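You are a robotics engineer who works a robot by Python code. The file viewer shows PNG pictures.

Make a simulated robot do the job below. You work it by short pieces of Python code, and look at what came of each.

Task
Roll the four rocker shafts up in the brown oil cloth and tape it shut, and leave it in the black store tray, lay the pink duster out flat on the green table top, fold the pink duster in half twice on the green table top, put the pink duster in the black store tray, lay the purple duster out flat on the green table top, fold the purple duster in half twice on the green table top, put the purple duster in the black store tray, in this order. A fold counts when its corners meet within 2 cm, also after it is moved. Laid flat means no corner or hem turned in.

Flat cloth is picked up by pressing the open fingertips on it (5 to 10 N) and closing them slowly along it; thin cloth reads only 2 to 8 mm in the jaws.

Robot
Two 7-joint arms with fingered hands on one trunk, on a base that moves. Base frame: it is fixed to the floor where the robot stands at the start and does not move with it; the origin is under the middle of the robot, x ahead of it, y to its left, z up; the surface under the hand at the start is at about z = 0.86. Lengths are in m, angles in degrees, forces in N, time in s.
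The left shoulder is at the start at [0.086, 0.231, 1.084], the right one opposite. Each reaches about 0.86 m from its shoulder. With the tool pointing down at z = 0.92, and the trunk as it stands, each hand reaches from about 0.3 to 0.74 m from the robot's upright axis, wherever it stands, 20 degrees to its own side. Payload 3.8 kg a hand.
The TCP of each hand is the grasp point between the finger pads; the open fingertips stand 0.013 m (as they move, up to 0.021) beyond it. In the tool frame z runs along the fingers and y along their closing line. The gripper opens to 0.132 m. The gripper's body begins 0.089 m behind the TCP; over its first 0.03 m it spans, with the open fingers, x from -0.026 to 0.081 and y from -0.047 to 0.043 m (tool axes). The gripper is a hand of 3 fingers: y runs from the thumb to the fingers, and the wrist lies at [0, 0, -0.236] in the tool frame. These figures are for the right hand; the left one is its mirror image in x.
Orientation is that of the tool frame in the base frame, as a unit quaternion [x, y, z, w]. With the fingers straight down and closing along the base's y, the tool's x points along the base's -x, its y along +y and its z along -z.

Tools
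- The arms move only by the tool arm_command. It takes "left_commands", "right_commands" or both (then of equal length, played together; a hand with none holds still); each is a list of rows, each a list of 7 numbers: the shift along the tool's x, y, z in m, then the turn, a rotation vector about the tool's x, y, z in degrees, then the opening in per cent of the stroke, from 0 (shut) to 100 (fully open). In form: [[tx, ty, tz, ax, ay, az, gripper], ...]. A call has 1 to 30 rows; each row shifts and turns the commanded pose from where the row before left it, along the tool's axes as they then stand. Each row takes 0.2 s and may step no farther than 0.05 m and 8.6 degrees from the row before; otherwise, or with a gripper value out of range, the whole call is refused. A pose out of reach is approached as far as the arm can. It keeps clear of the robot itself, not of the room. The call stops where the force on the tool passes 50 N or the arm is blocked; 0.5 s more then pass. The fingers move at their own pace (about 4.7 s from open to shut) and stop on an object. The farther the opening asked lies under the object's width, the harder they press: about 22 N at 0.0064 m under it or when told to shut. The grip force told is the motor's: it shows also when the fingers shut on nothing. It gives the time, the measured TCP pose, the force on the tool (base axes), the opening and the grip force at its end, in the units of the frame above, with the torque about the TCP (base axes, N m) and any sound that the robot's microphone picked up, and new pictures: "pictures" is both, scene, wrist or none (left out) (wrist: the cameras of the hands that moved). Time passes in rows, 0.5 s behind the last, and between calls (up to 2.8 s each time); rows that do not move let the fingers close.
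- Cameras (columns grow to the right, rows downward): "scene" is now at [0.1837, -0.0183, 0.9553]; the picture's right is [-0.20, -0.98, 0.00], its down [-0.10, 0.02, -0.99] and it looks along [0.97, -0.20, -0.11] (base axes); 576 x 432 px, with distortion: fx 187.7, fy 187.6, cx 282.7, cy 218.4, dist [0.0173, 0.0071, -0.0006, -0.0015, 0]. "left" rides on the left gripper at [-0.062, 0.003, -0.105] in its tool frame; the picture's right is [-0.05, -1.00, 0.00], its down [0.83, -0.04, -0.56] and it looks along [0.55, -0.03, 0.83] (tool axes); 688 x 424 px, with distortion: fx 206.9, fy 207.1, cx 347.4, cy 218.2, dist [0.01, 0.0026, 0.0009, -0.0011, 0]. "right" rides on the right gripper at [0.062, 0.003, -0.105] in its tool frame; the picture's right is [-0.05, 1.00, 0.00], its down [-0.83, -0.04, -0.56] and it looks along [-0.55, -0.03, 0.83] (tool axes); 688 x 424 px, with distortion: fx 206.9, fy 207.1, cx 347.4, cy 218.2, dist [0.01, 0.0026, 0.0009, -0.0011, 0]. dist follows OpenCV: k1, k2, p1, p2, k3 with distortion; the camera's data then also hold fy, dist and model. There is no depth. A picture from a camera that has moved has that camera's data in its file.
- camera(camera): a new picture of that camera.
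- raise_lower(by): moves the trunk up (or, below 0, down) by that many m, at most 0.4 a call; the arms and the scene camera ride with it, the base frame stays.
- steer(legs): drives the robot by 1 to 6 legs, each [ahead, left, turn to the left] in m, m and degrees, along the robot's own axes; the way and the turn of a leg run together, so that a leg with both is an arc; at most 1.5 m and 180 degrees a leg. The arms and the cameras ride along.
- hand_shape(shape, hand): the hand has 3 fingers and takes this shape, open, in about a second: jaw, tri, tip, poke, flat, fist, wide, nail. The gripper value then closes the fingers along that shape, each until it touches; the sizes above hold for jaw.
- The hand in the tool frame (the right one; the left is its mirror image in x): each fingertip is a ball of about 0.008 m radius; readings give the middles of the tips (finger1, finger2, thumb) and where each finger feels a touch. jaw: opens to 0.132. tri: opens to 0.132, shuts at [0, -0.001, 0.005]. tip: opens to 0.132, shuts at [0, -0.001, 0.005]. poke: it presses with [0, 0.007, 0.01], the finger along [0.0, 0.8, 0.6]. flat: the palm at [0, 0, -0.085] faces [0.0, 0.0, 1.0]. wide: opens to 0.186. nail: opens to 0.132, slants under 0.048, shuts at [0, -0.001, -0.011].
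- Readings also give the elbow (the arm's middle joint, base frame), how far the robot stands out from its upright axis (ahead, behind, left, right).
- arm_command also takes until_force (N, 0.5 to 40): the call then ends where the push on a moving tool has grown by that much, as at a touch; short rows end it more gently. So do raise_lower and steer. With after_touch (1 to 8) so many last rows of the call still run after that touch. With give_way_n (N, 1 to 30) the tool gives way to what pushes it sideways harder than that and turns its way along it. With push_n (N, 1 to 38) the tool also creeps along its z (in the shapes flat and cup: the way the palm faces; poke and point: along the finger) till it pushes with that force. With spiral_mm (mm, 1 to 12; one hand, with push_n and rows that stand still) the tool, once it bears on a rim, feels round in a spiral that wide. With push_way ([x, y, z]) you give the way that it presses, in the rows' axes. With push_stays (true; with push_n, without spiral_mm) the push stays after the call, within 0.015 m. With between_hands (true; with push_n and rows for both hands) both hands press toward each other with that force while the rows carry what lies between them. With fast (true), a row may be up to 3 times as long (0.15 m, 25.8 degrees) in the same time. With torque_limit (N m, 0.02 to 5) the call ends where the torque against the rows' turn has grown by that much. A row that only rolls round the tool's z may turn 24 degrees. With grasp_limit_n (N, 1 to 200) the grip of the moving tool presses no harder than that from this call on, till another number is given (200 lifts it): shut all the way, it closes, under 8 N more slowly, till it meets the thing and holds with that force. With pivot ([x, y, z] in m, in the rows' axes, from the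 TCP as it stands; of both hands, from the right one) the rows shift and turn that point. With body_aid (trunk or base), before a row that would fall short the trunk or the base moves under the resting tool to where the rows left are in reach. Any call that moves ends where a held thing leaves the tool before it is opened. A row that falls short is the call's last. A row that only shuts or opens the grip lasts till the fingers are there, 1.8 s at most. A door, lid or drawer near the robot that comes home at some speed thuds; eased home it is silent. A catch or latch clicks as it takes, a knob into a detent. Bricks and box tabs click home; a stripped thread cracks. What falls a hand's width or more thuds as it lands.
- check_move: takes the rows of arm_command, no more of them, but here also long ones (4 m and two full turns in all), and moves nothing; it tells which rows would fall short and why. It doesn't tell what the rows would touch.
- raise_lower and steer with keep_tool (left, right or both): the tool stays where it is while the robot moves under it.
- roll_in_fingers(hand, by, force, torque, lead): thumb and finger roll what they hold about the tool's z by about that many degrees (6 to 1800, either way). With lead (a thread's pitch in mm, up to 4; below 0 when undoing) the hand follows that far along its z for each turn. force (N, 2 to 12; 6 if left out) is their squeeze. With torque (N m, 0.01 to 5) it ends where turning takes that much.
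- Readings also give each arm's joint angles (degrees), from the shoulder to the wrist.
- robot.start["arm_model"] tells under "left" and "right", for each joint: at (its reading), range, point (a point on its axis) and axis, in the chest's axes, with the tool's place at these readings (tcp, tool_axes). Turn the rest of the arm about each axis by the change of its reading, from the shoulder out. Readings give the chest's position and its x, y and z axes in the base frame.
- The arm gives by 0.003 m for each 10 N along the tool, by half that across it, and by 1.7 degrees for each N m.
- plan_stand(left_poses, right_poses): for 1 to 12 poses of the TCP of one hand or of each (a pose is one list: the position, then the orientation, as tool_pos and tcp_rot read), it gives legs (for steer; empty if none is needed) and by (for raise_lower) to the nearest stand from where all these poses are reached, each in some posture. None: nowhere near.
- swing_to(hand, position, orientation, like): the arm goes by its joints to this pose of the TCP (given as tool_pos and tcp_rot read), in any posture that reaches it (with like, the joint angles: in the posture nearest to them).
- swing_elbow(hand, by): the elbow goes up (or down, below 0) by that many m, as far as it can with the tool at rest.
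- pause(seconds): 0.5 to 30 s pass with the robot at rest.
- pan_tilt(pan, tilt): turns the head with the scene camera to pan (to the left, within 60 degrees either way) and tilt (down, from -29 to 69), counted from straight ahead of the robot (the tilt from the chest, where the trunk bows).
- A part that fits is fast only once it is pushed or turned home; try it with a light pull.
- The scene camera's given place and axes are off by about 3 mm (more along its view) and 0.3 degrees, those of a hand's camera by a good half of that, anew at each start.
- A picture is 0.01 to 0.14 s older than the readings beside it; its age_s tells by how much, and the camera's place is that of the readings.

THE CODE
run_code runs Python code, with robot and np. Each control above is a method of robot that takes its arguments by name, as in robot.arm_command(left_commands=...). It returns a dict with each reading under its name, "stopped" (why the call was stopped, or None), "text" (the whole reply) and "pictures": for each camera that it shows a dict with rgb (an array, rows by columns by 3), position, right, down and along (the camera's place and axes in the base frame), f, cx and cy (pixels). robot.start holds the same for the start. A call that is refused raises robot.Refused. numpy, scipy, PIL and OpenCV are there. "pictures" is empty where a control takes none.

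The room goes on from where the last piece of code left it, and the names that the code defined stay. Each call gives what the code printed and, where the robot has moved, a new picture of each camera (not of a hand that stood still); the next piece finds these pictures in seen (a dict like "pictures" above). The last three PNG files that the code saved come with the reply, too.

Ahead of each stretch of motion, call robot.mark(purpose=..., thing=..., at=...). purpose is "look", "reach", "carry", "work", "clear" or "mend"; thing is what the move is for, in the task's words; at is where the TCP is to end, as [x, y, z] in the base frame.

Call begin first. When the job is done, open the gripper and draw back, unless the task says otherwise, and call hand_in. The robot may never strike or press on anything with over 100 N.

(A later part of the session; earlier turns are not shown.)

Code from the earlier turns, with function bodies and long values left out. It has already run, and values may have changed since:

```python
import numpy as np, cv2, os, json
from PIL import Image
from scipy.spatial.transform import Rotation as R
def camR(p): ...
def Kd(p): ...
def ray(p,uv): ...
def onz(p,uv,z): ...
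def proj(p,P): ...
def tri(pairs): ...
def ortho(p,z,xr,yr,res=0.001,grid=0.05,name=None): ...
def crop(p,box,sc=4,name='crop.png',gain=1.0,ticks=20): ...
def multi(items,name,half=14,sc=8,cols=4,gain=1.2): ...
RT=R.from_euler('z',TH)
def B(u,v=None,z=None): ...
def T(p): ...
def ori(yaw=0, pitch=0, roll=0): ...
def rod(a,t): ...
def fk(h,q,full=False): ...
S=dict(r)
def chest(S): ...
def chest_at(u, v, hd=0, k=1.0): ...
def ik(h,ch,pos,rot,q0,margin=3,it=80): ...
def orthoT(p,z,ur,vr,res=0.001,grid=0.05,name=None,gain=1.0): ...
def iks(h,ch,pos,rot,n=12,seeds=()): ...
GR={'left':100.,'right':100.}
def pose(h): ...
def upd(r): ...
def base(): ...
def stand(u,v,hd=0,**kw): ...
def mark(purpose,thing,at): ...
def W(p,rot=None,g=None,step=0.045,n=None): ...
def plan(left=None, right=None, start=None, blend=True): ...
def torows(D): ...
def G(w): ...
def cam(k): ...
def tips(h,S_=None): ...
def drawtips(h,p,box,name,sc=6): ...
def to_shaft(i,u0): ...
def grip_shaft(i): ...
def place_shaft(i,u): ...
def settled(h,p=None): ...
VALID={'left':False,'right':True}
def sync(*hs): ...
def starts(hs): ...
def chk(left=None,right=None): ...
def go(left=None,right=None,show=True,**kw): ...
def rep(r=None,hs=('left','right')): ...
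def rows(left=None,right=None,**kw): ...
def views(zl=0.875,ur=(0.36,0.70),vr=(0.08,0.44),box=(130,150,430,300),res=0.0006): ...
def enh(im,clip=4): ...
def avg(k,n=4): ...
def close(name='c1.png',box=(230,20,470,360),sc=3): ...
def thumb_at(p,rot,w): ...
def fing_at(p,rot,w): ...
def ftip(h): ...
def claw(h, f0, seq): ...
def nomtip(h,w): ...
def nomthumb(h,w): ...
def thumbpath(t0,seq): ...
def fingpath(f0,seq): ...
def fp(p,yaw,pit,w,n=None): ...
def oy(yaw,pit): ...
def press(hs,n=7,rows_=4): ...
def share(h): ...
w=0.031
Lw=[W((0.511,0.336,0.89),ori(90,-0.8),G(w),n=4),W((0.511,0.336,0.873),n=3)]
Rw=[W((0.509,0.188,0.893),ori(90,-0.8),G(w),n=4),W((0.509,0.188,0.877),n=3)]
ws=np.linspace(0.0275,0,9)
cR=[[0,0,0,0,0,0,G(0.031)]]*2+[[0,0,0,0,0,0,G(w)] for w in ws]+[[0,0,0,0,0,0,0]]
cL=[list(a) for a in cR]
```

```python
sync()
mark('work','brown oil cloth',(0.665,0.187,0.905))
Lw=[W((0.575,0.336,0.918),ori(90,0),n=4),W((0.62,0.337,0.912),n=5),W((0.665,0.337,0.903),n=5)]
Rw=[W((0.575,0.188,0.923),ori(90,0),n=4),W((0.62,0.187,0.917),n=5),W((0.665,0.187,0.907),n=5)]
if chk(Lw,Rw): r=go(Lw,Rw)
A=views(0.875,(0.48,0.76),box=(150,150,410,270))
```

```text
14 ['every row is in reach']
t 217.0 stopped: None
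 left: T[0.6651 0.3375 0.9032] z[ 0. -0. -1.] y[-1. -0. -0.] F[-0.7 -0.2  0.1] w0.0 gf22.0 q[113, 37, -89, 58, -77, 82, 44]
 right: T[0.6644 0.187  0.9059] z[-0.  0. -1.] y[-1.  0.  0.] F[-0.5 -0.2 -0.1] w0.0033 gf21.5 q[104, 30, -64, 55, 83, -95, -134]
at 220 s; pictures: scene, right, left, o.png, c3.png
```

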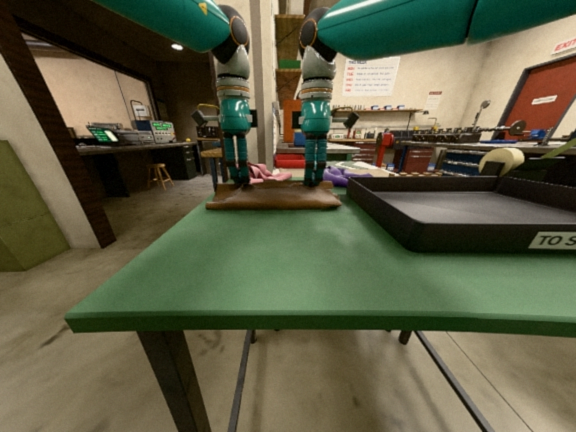

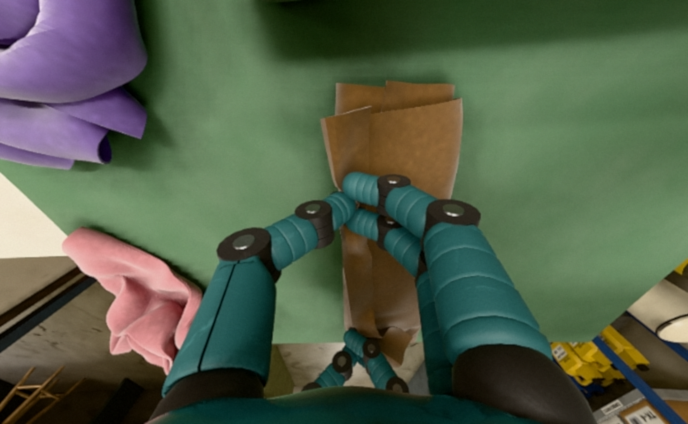

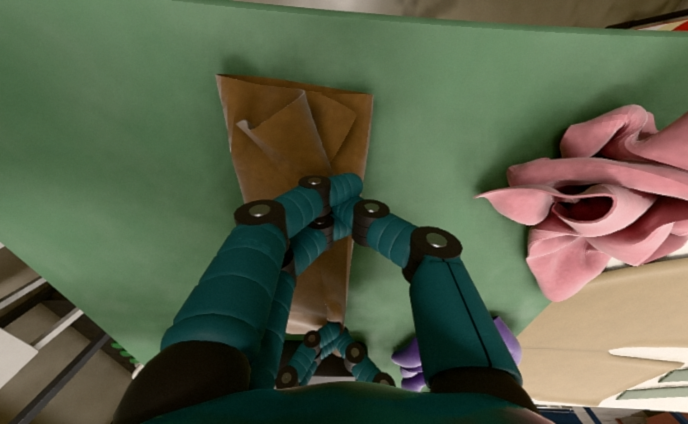

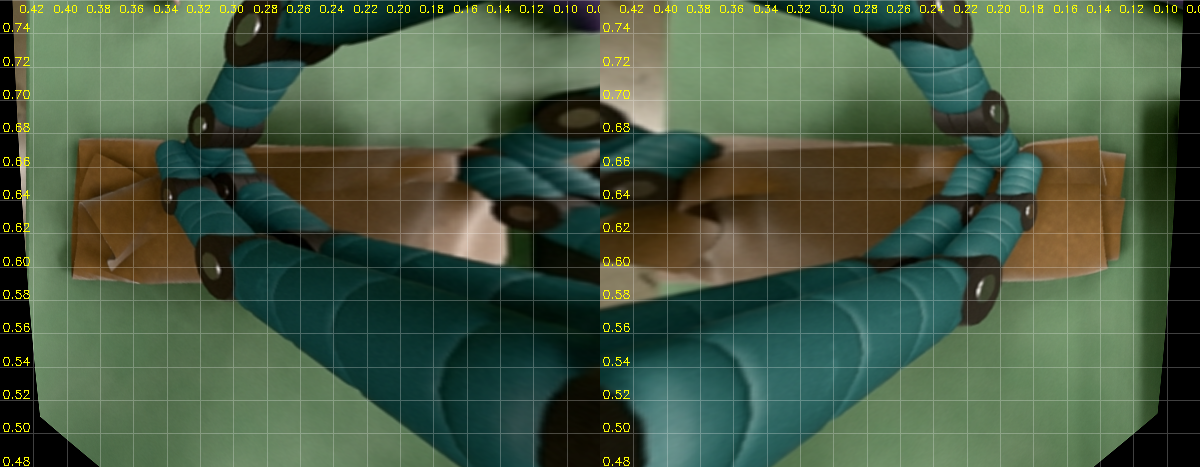

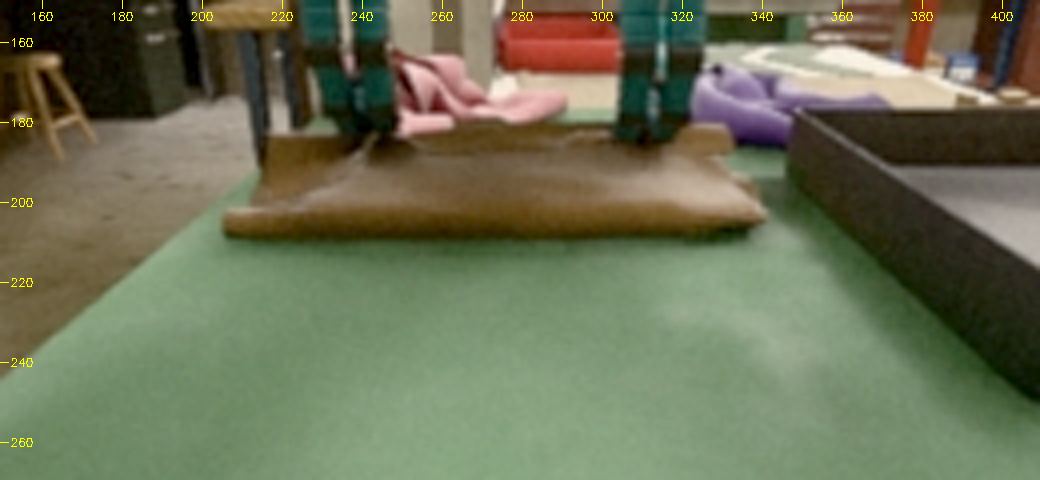

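```python
mark('work','brown oil cloth',(0.73,0.187,0.89))
def seqL(v,dz): return [W((0.682,v,0.899+dz),ori(90,6),n=3),fp((0.677,v,0.891+dz),0,10,0.012,2),fp((0.677,v,0.889+dz),0,12,0.024,2),fp((0.680,v,0.887+dz),0,14,0.034,2),fp((0.695,v,0.882+dz),0,14,0.034,3),fp((0.712,v,0.874+dz),0,14,0.034,3),fp((0.724,v,0.872+dz),0,14,0.034,2),fp((0.72,v,0.905+dz),0,14,0.034,3),W((0.69,v,0.95+dz),ori(90,4),G(0.09),n=5)]
Lw,Rw=seqL(0.337,0),seqL(0.187,0.003)
if chk(Lw,Rw): r=go(Lw,Rw)
A=views(0.875,(0.52,0.78),box=(150,150,410,270))
Image.fromarray(np.hstack([enh(crop(A['left'],(220,50,420,330),3,None,1.2,20),3),enh(crop(A['right'],(270,50,470,330),3,None,1.2,20),3)])).save('c1.png')
```

```text
25 ['every row is in reach']
t 226.8 stopped: None
 left: T[0.6906 0.3377 0.9501] z[ 0.08 -0.   -1.  ] y[-1.   -0.   -0.08] F[-0.2  0.1 -0.2] w0.0869 gf0.1 q[116, 36, -87, 54, -79, 84, 42]
 right: T[0.6898 0.187  0.9525] z[ 0.07  0.   -1.  ] y[-1.   -0.   -0.07] F[ 0.5 -0.2 -0.1] w0.0888 gf0.0 q[108, 29, -63, 50, 81, -95, -137]
at 227 s; pictures: scene, right, left, o.png, c3.png, c1.png
```

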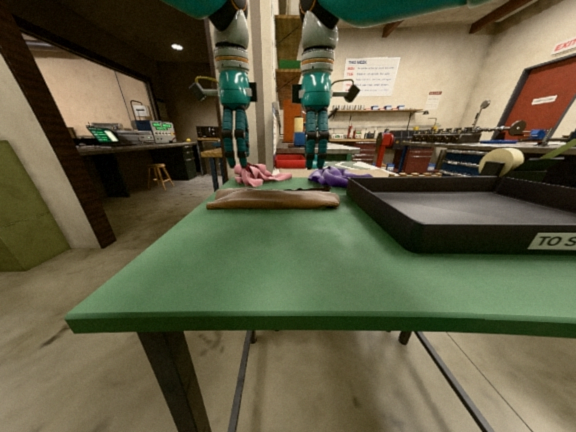

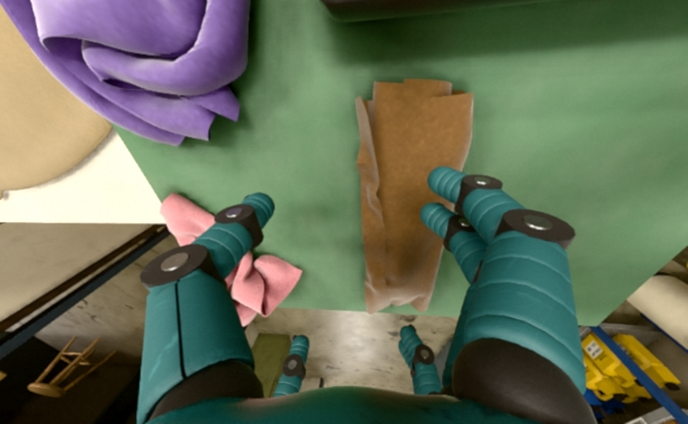

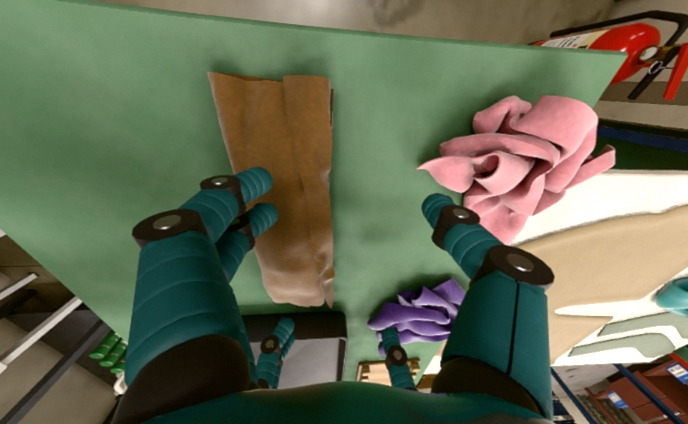

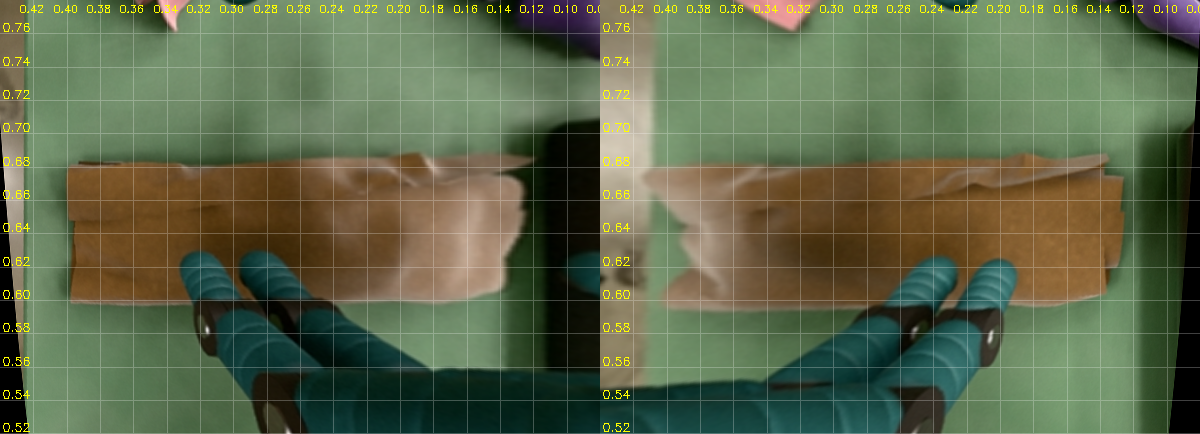

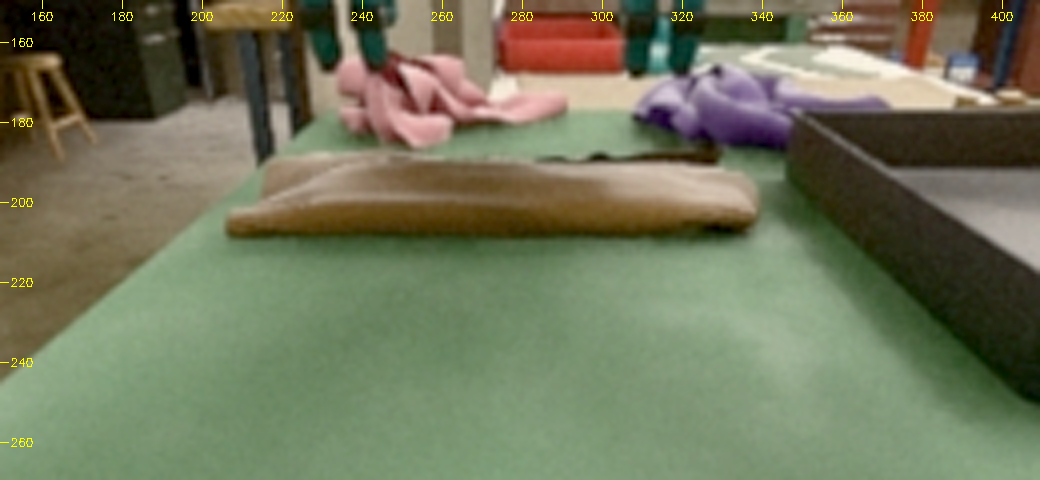

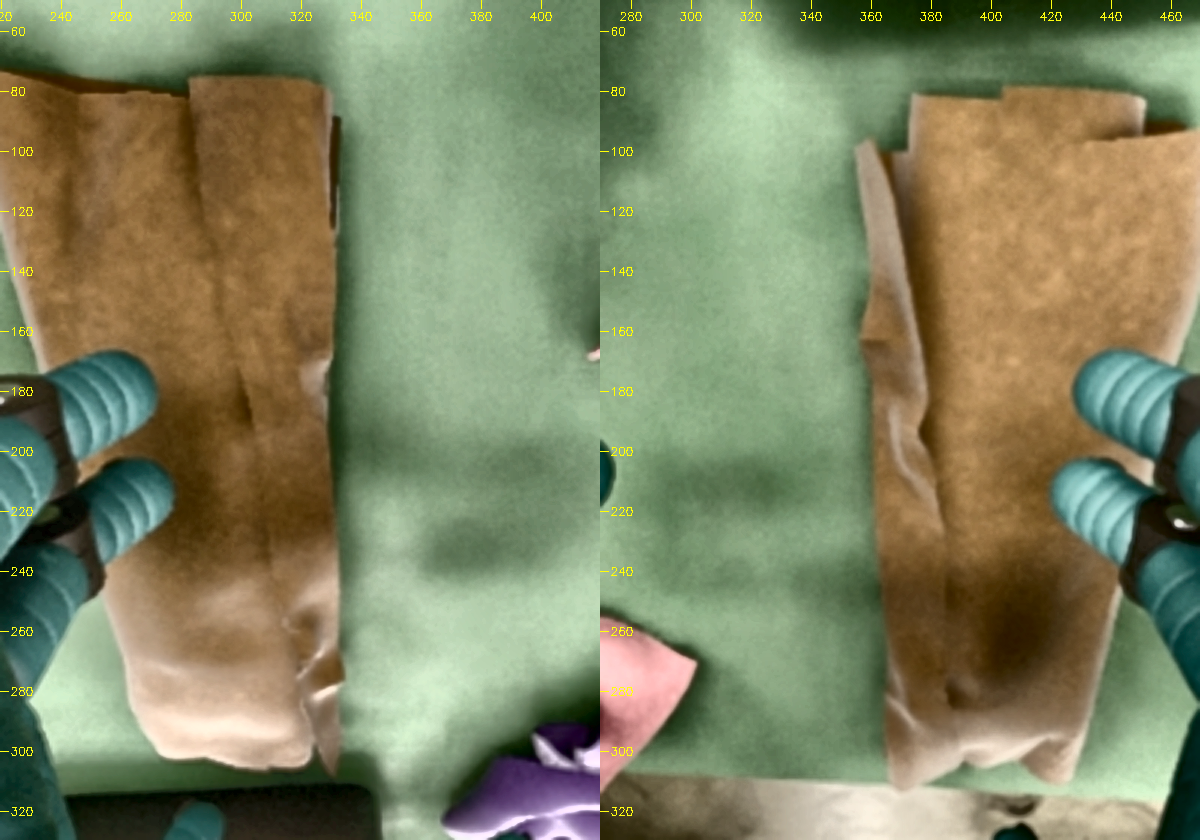

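```python
mark('reach','brown oil cloth',(0.66,0.21,0.91))
r=stand(0.16,0.17,keep_tool='both');VALID['left']=VALID['right']=False;rep(r)
o=ori(0,0,18);w=0.05
Lw=[W((0.64,0.47,0.985),ori(90,0),G(0.11),n=12),W(None,n=3)]
Rw=[W(thumb_at((0.657,0.178,0.925),o,w),o,G(w),n=12),W(thumb_at((0.657,0.178,0.900),o,w),n=3)]
if chk(Lw,Rw): r=go(Lw,Rw)
r=go(right=[W(thumb_at((0.657,0.178,0.884),o,w),step=0.004)],until_force=1.5)
print(ftip('right'))
pr=cam('right');crop(pr,(200,100,560,330),3,'c1.png',1.3,20)
```

```text
base (array([0.1592, 0.1737]), np.float64(0.0))
t 230.2 stopped: None
 left: T[0.6884 0.3397 0.9506] z[ 0.07 -0.   -1.  ] y[-1.   -0.   -0.07] F[-0.2 -0.2  0.3] w0.0869 gf0.0 q[116, 63, -89, 98, -80, 79, 59]
 right: T[0.6877 0.188  0.9528] z[ 0.07 -0.   -1.  ] y[-1.   -0.   -0.07] F[ 0.1 -0.8  0.1] w0.0888 gf0.1 q[106, 31, -63, 80, 84, -98, -109]
15 ['every row is in reach']
t 233.7 stopped: None
 left: T[0.6401 0.4697 0.9846] z[ 0. -0. -1.] y[-1. -0. -0.] F[-0.1 -0.1  0.2] w0.1095 gf0.0 q[114, 84, -86, 105, -74, 86, 45]
 right: T[0.6579 0.2086 0.9144] z[-0.    0.31 -0.95] y[0.   0.95 0.31] F[ 0.2 -0.5  0.2] w0.0496 gf0.2 q[92, 35, -54, 91, 83, -87, -18]
t 235.0 stopped: stopped in row 4 (right hand): the force on the tool changed by as much as was asked; the commanded pose now lies on the row's line, as far along as the tool got
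 right: T[0.6578 0.2086 0.9042] z[ 0.    0.31 -0.95] y[0.   0.95 0.31] F[ 0.2 -0.4  0.7] w0.05 gf0.1 q[92, 35, -55, 91, 83, -86, -18]
  > right_touch: [-, -, [-0.006, -0.0378, 0.014]]
(array([0.6579461 , 0.24106596, 0.90957652]), array([0.6576249 , 0.17736407, 0.89028692]))
at 235 s; pictures: scene, right, left, c1.png
```

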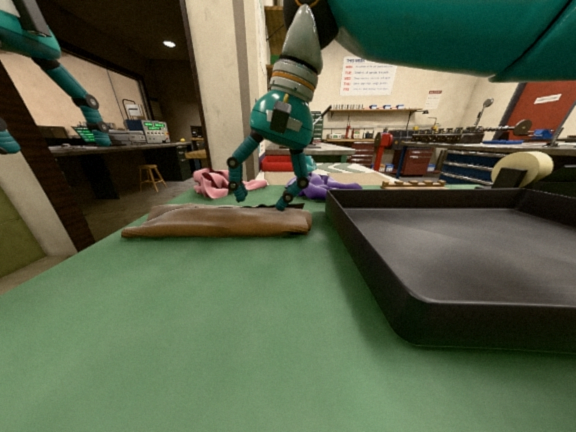

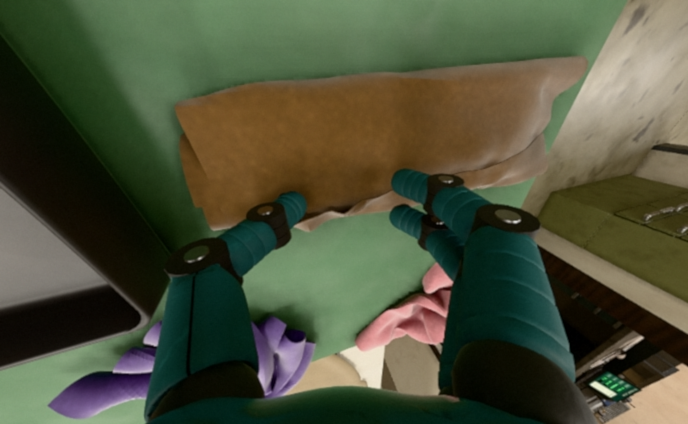

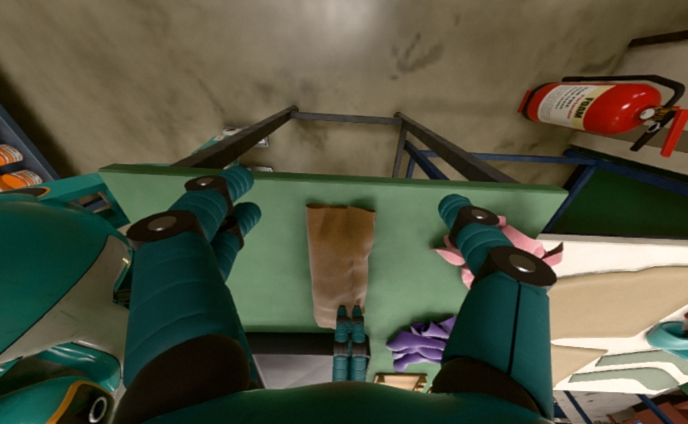

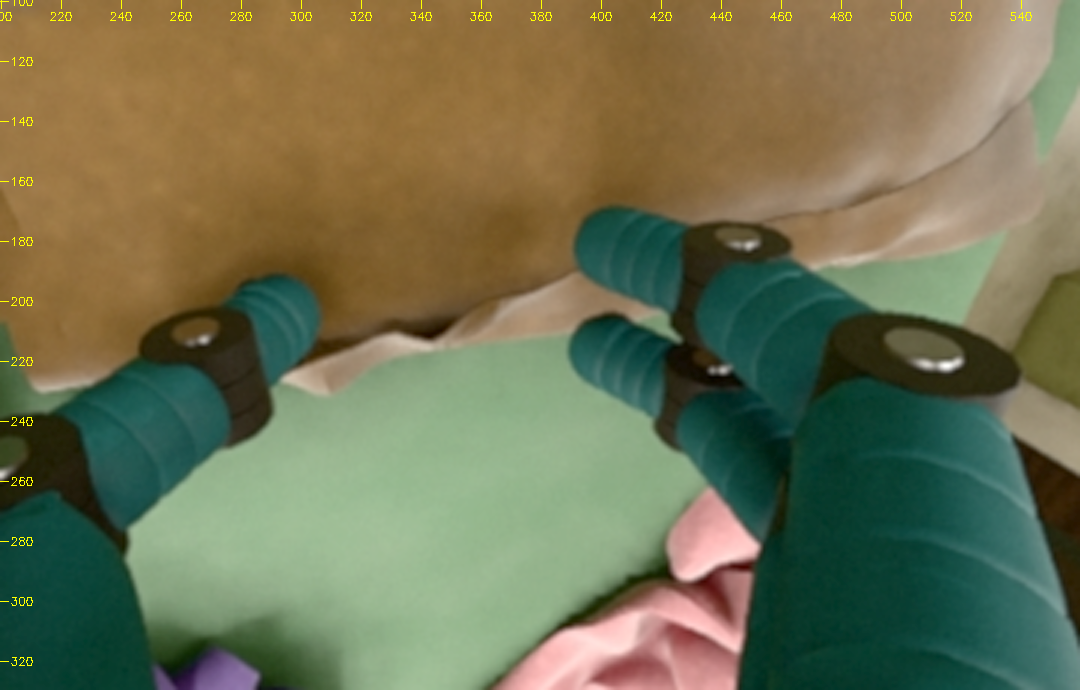

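```python
o=ori(0,0,18);w=0.05
def tp(p,n=None,step=0.045): return W(thumb_at(p,o,w),o,G(w),n=n,step=step)
mark('work','brown oil cloth',thumb_at((0.682,0.365,0.887),o,w))
Rw=[tp((0.668,0.176,0.8905),2),tp((0.680,0.178,0.8875),2),tp((0.685,0.19,0.884),2),tp((0.683,0.27,0.885),9)]
if chk(right=Rw): r=go(right=Rw)
pl=cam('left');pr=cam('right')
Image.fromarray(np.hstack([enh(crop(pl,(290,190,400,340),6,None,1.2,20),3)[:750],enh(crop(pr,(100,60,500,310),3,None,1.2,20),2)])).save('c1.png')
```

```text
15 ['every row is in reach']
t 238.7 stopped: None
 right: T[0.6827 0.3015 0.9002] z[-0.    0.31 -0.95] y[-0.    0.95  0.31] F[ 0.4 -0.9  0. ] w0.0496 gf0.1 q[98, 19, -57, 70, 81, -84, -22]
at 239 s; pictures: scene, right, c1.png
```

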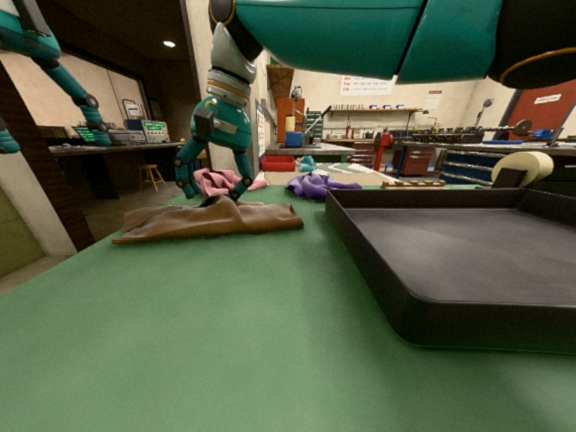

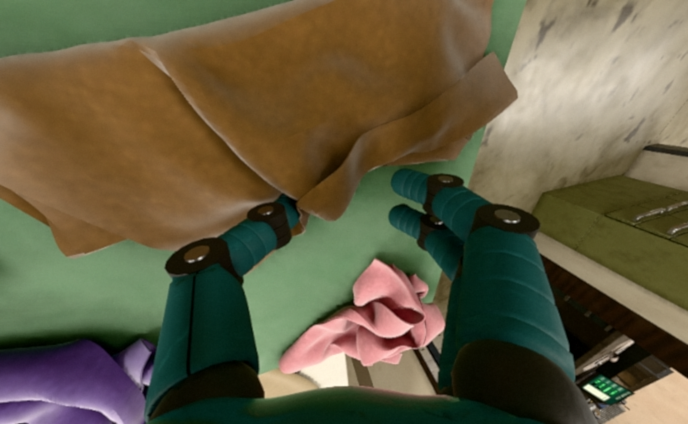

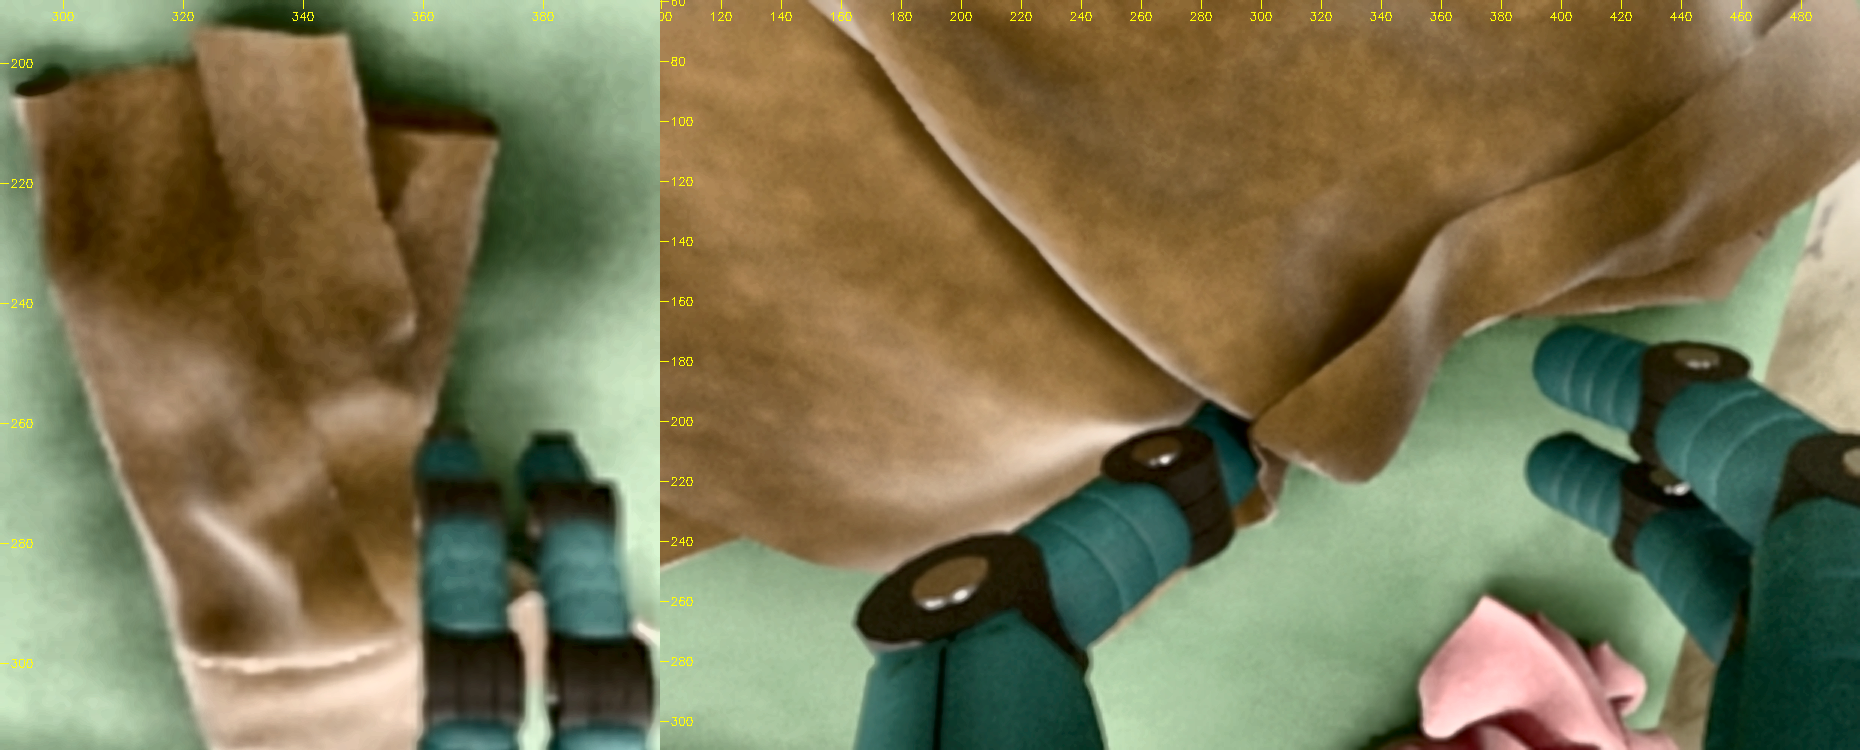

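```python
mark('mend','brown oil cloth',(0.68,0.22,0.95))
Rw=[tp((0.69,0.235,0.8835),4),tp((0.695,0.215,0.895),2),W((0.69,0.225,0.955),ori(0,0,4),G(0.11),n=6)]
Lw=[W(None,n=4),W(None,n=2),W((0.665,0.385,0.965),ori(90,0),G(0.11),n=6)]
if chk(Lw,Rw): r=go(Lw,Rw)
A=views(0.875,(0.52,0.78),vr=(0.08,0.46),box=(90,150,350,270))
Image.fromarray(np.hstack([enh(crop(A['left'],(250,60,450,310),3,None,1.2,20),3),enh(crop(A['right'],(170,0,570,250),3,None,1.2,20),3)])).save('c1.png')
```

```text
12 ['every row is in reach']
t 241.6 stopped: None
 left: T[0.6645 0.3845 0.9652] z[ 0.  0. -1.] y[-1. -0. -0.] F[-0.4 -0.2  0.5] w0.1095 gf0.1 q[114, 70, -85, 101, -76, 85, 54]
 right: T[0.6896 0.2253 0.9554] z[-0.    0.07 -1.  ] y[-0.    1.    0.07] F[-0.  -0.4 -0.3] w0.1114 gf0.1 q[106, 25, -59, 71, 84, -99, -23]
at 242 s; pictures: scene, right, left, o.png, c3.png, c1.png
```

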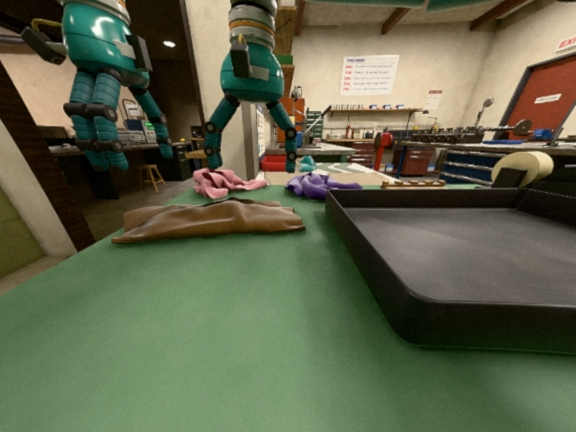

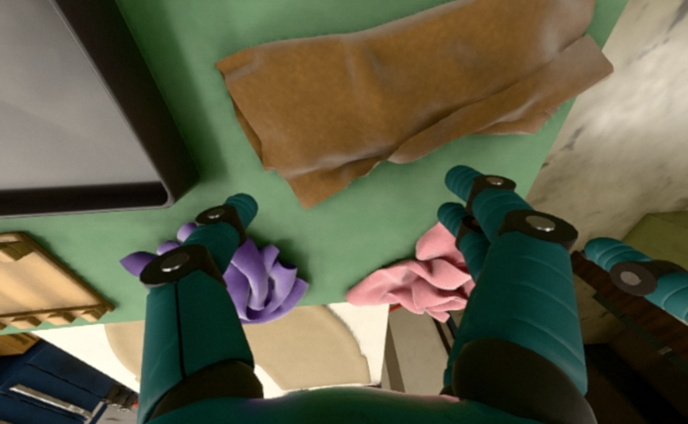

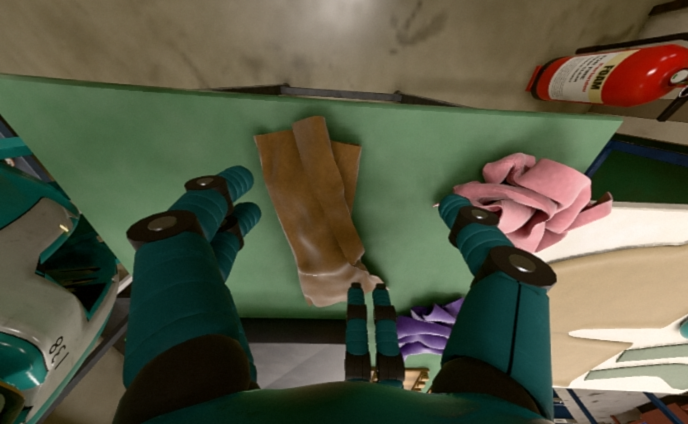

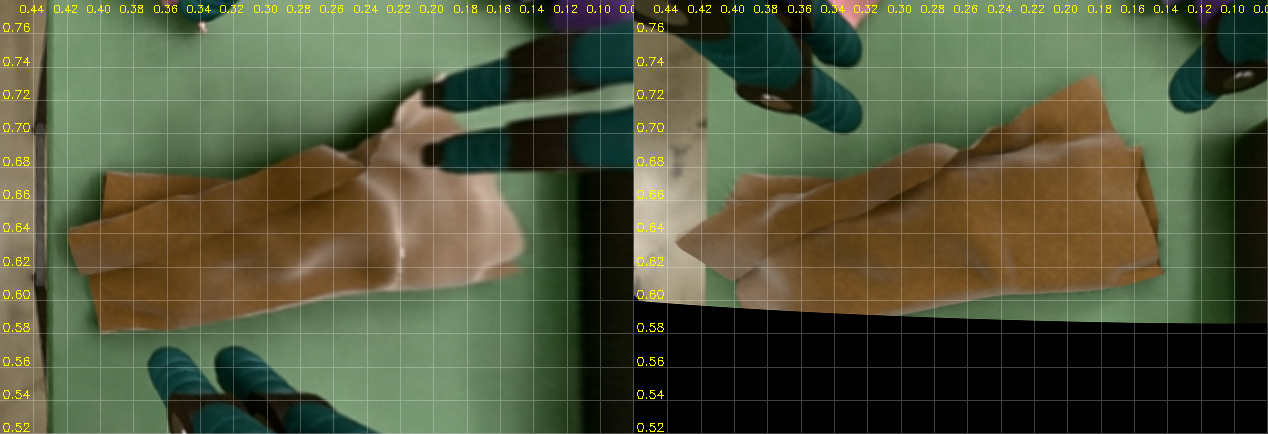

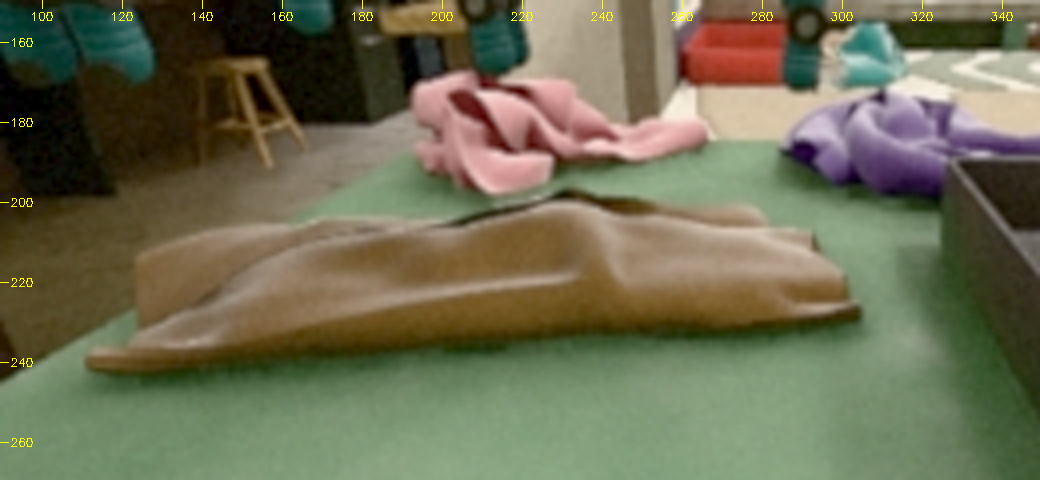

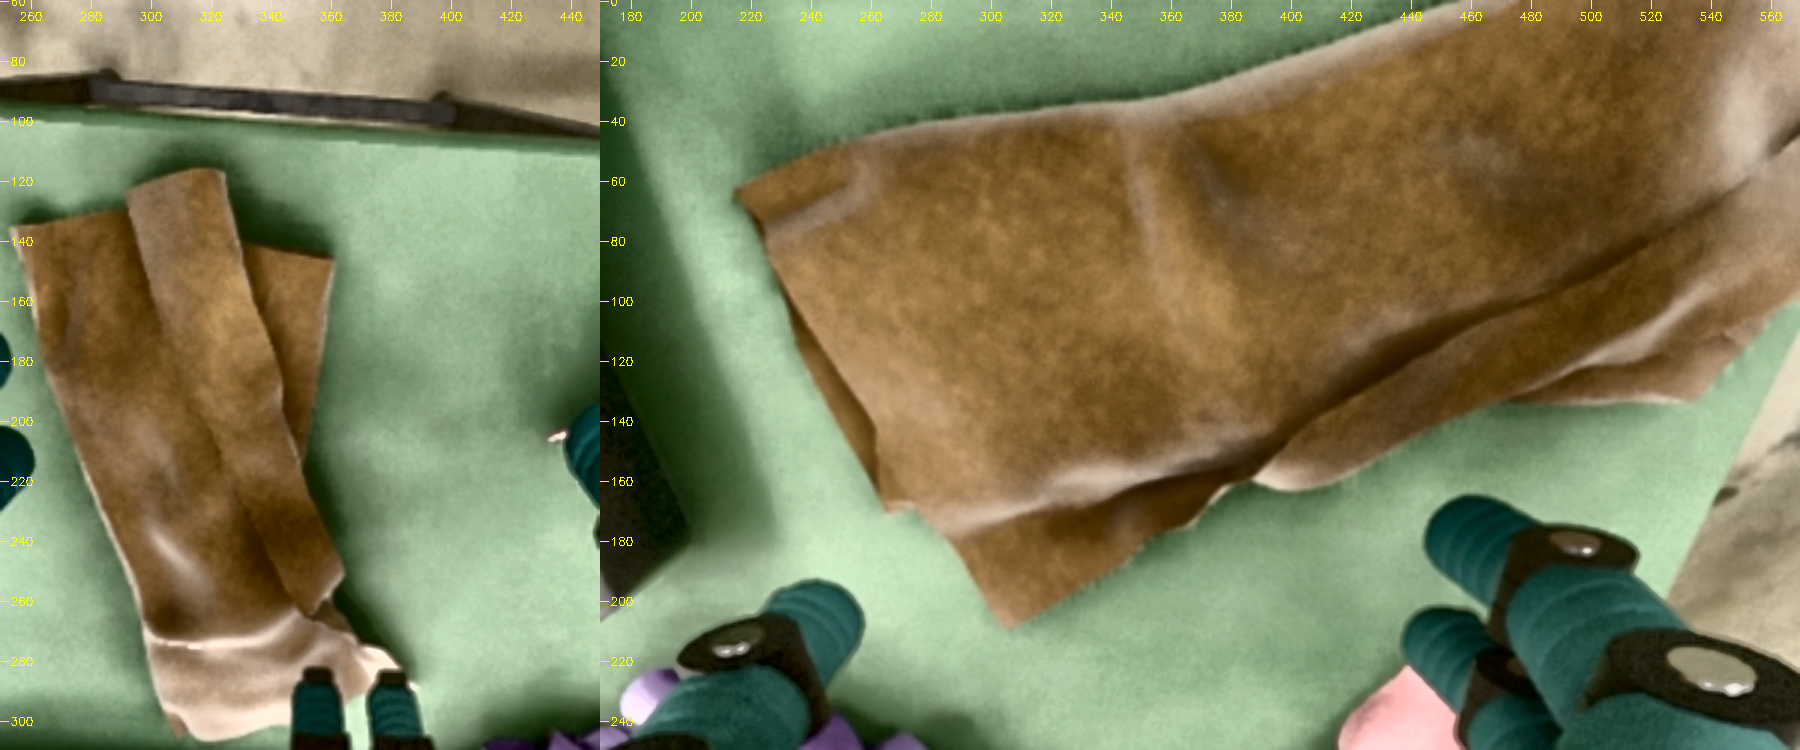

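```python
o=ori(0,0,22);w=0.05
print(T(onz(A['right'],[(307,208),(300,190),(320,190)],0.862)).round(3))
mark('mend','brown oil cloth',thumb_at((0.722,0.16,0.87),o,w))
c=np.array([0.722,0.186,0.8715])
Rw=[tp(c+[0,0,0.03],6),tp(c+[0,0,0.002],4)]
if chk(right=Rw): r=go(right=Rw,show=False)
r=go(right=[tp(c+[0,0,0],3),tp(c+[0.001,-0.036,0],6)],push_n=3,push_way=[float(x) for x in (RT.inv()*o).inv().apply([0,0,-1])])
print(ftip('right'))
A=views(0.875,(0.52,0.78),vr=(0.08,0.46),box=(90,150,350,270))
```

```text
[[0.743 0.184 0.862]
 [0.721 0.18  0.862]
 [0.723 0.201 0.862]]
10 ['every row is in reach']
t 246.3 stopped: None
 right: T[0.7233 0.182  0.8871] z[-0.    0.37 -0.93] y[-0.    0.93  0.37] F[-0.   0.7  4.2] w0.05 gf0.0 q[89, 35, -52, 77, 84, -83, -34]
(array([0.72292471, 0.21402754, 0.89422329]), array([0.72388338, 0.15290046, 0.87094296]))
at 247 s; pictures: scene, right, o.png, c3.png
```

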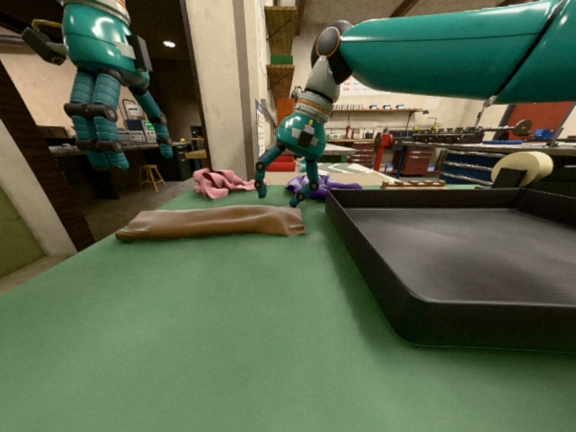

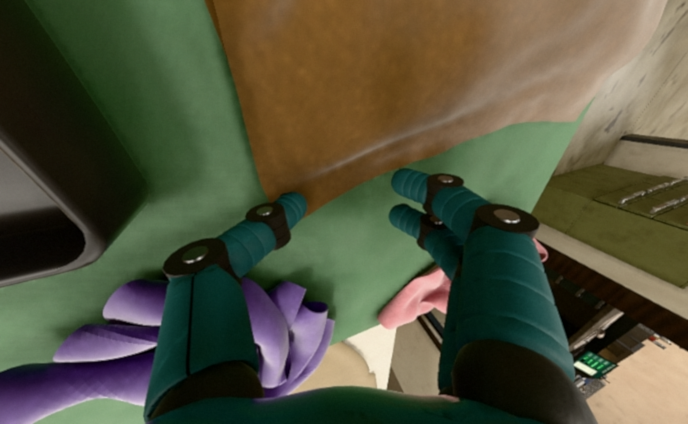

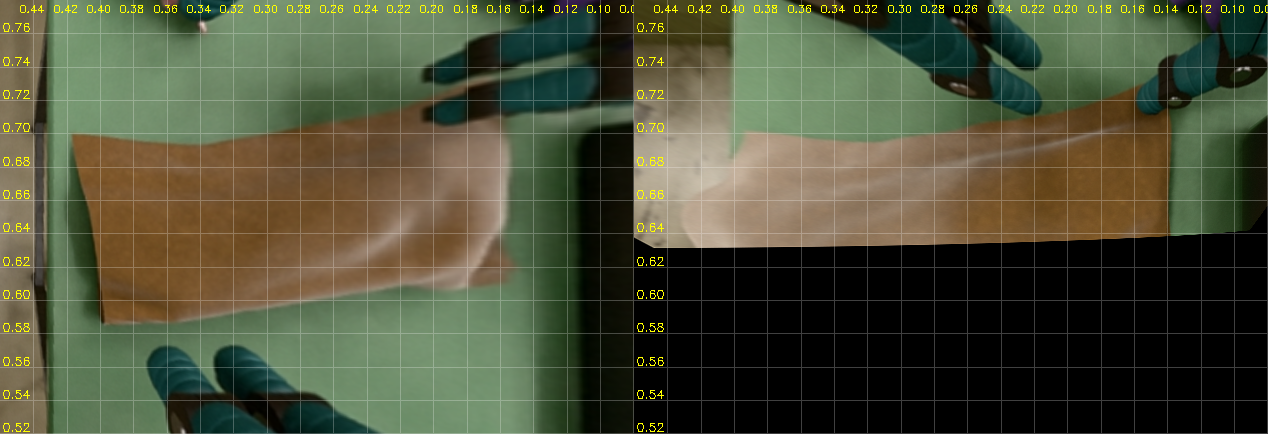

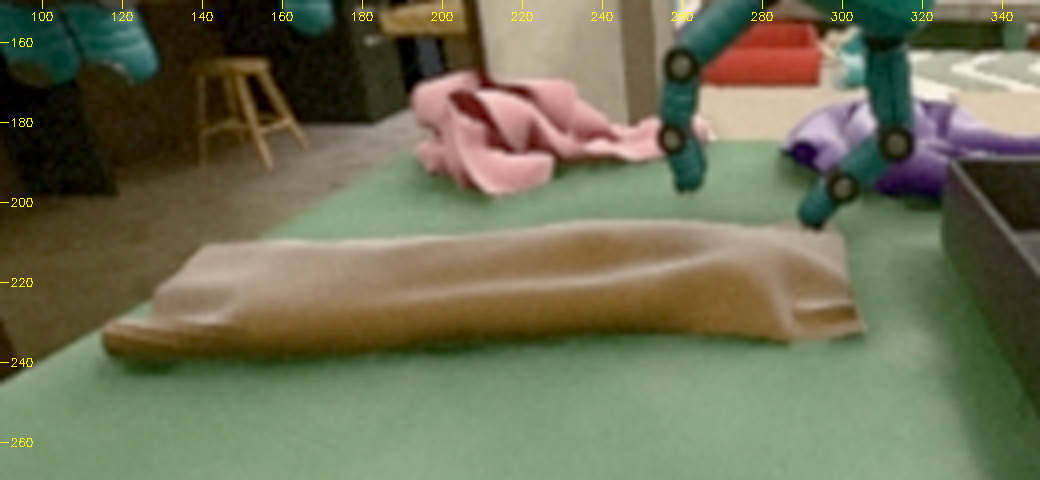

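```python
mark('work','brown oil cloth',(0.72,0.385,0.871))
Lw=[W((0.694,0.392,0.91),ori(90,0),0,n=5),W((0.694,0.392,0.888),n=9),W((0.694,0.392,0.872),n=3)]
if chk(Lw): r=go(Lw)
r=go([W((0.694,0.392,0.871),n=3),W((0.722,0.386,0.871),n=6)],push_n=3)
print(ftip('left'));rep(r,('right',))
A=views(0.872,(0.52,0.78),vr=(0.08,0.46),box=(90,150,350,270))
```

```text
17 ['every row is in reach']
t 250.4 stopped: None
 left: T[0.6932 0.3917 0.873 ] z[ 0. -0. -1.] y[-1. -0. -0.] F[-0.4 -0.1  0.3] w0.0148 gf0.1 q[106, 65, -89, 94, -82, 76, 51]
t 253.2 stopped: None
 left: T[0.7214 0.3855 0.8694] z[ 0. -0. -1.] y[-1. -0. -0.] F[-1.8 -0.2  3.3] w0.0 gf22.0 q[105, 60, -89, 85, -82, 76, 47]
(array([0.72192645, 0.38555874, 0.86455072]), array([0.72387492, 0.38466396, 0.86640486]))
t 253.2 stopped: None
 right: T[0.7226 0.1812 0.8878] z[ 0.    0.37 -0.93] y[-0.    0.93  0.37] F[ 0.5 -0.   3.8] w0.0496 gf0.1 q[89, 35, -52, 77, 84, -83, -34]
at 253 s; pictures: scene, left, o.png, c3.png
```

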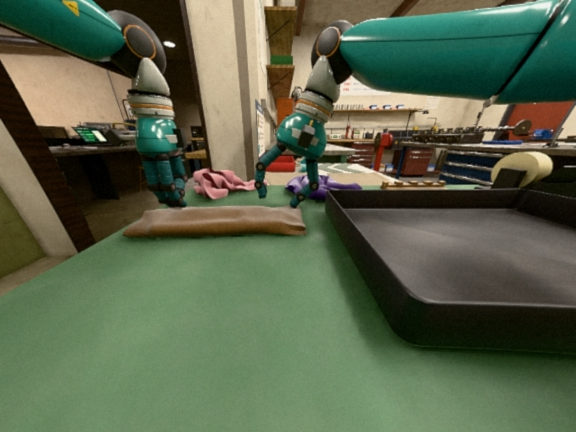

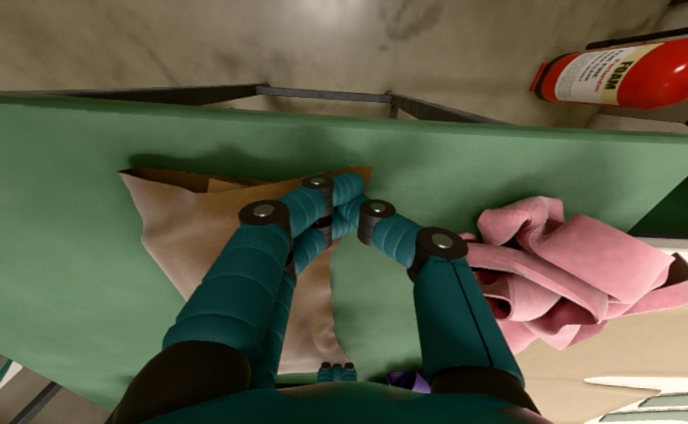

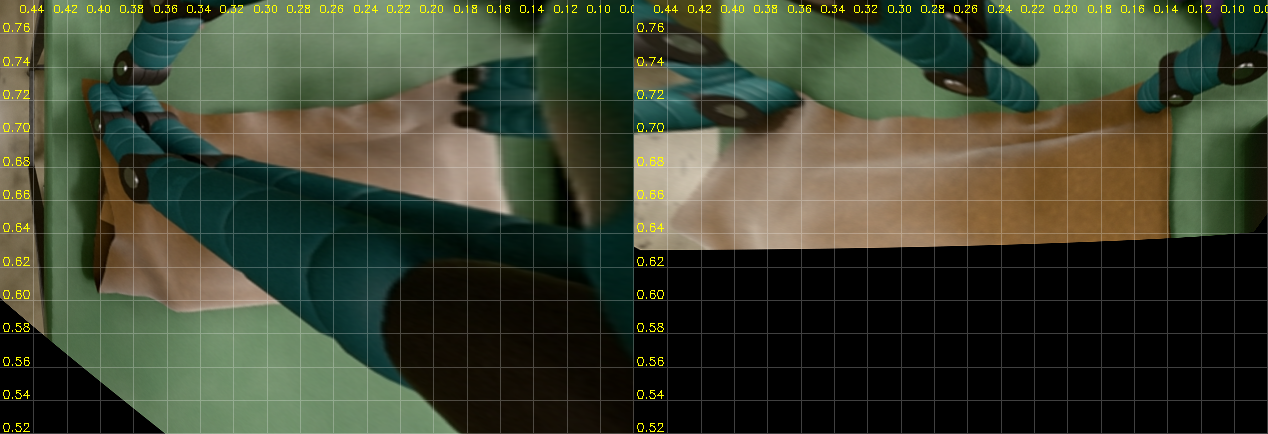

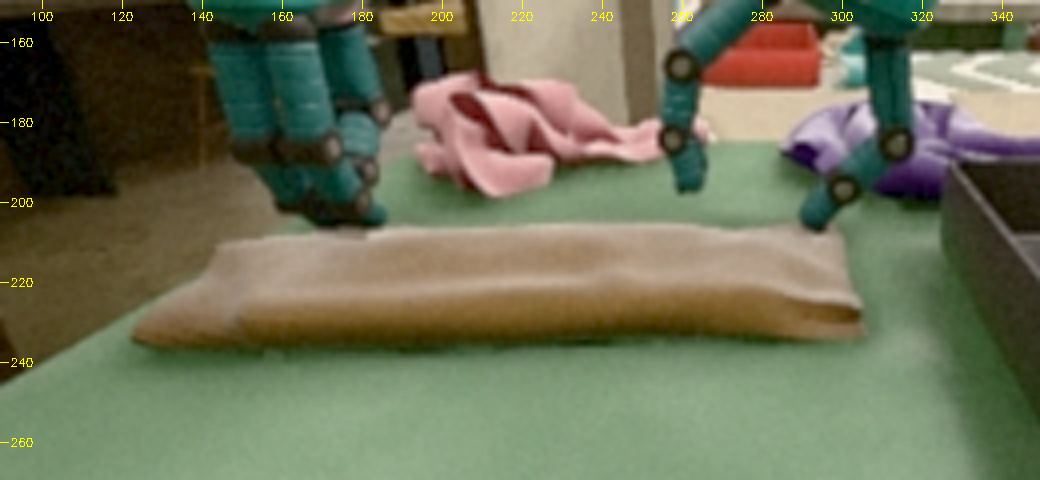

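```python
pL,pR=pose('left')[0],pose('right')[0]
mark('reach','brown oil cloth',(0.69,0.205,0.895))
Lw=[W(pL+[0,0,0.004],None,G(0.014),n=3),W(pL+[0,0,0.03],None,G(0.03),n=3),fp((0.668,0.33,0.91),0,12,0.03,10),fp((0.667,0.328,0.890),0,12,0.03,3)]
Rw=[W(pR+[0,0,0.012],n=3),W(pR+[0,0.005,0.04],ori(15,0,15),G(0.03),n=3),fp((0.674,0.208,0.913),0,12,0.03,10),fp((0.673,0.208,0.893),0,12,0.03,3)]
if chk(Lw,Rw): r=go(Lw,Rw)
A=views(0.872,(0.52,0.78),vr=(0.08,0.46),box=(90,150,350,270))
```

```text
19 ['every row is in reach']
t 257.5 stopped: None
 left: T[0.689  0.3283 0.8987] z[ 0.2   0.   -0.98] y[-0.98 -0.   -0.2 ] F[-0.2 -0.   0.2] w0.0303 gf0.0 q[109, 62, -88, 106, -94, 73, 69]
 right: T[0.6956 0.208  0.9005] z[ 0.21  0.   -0.98] y[-0.98  0.   -0.21] F[ 0.3 -0.6  0.1] w0.0296 gf0.0 q[102, 29, -68, 84, 73, -91, -104]
at 258 s; pictures: scene, right, left, o.png, c3.png
```

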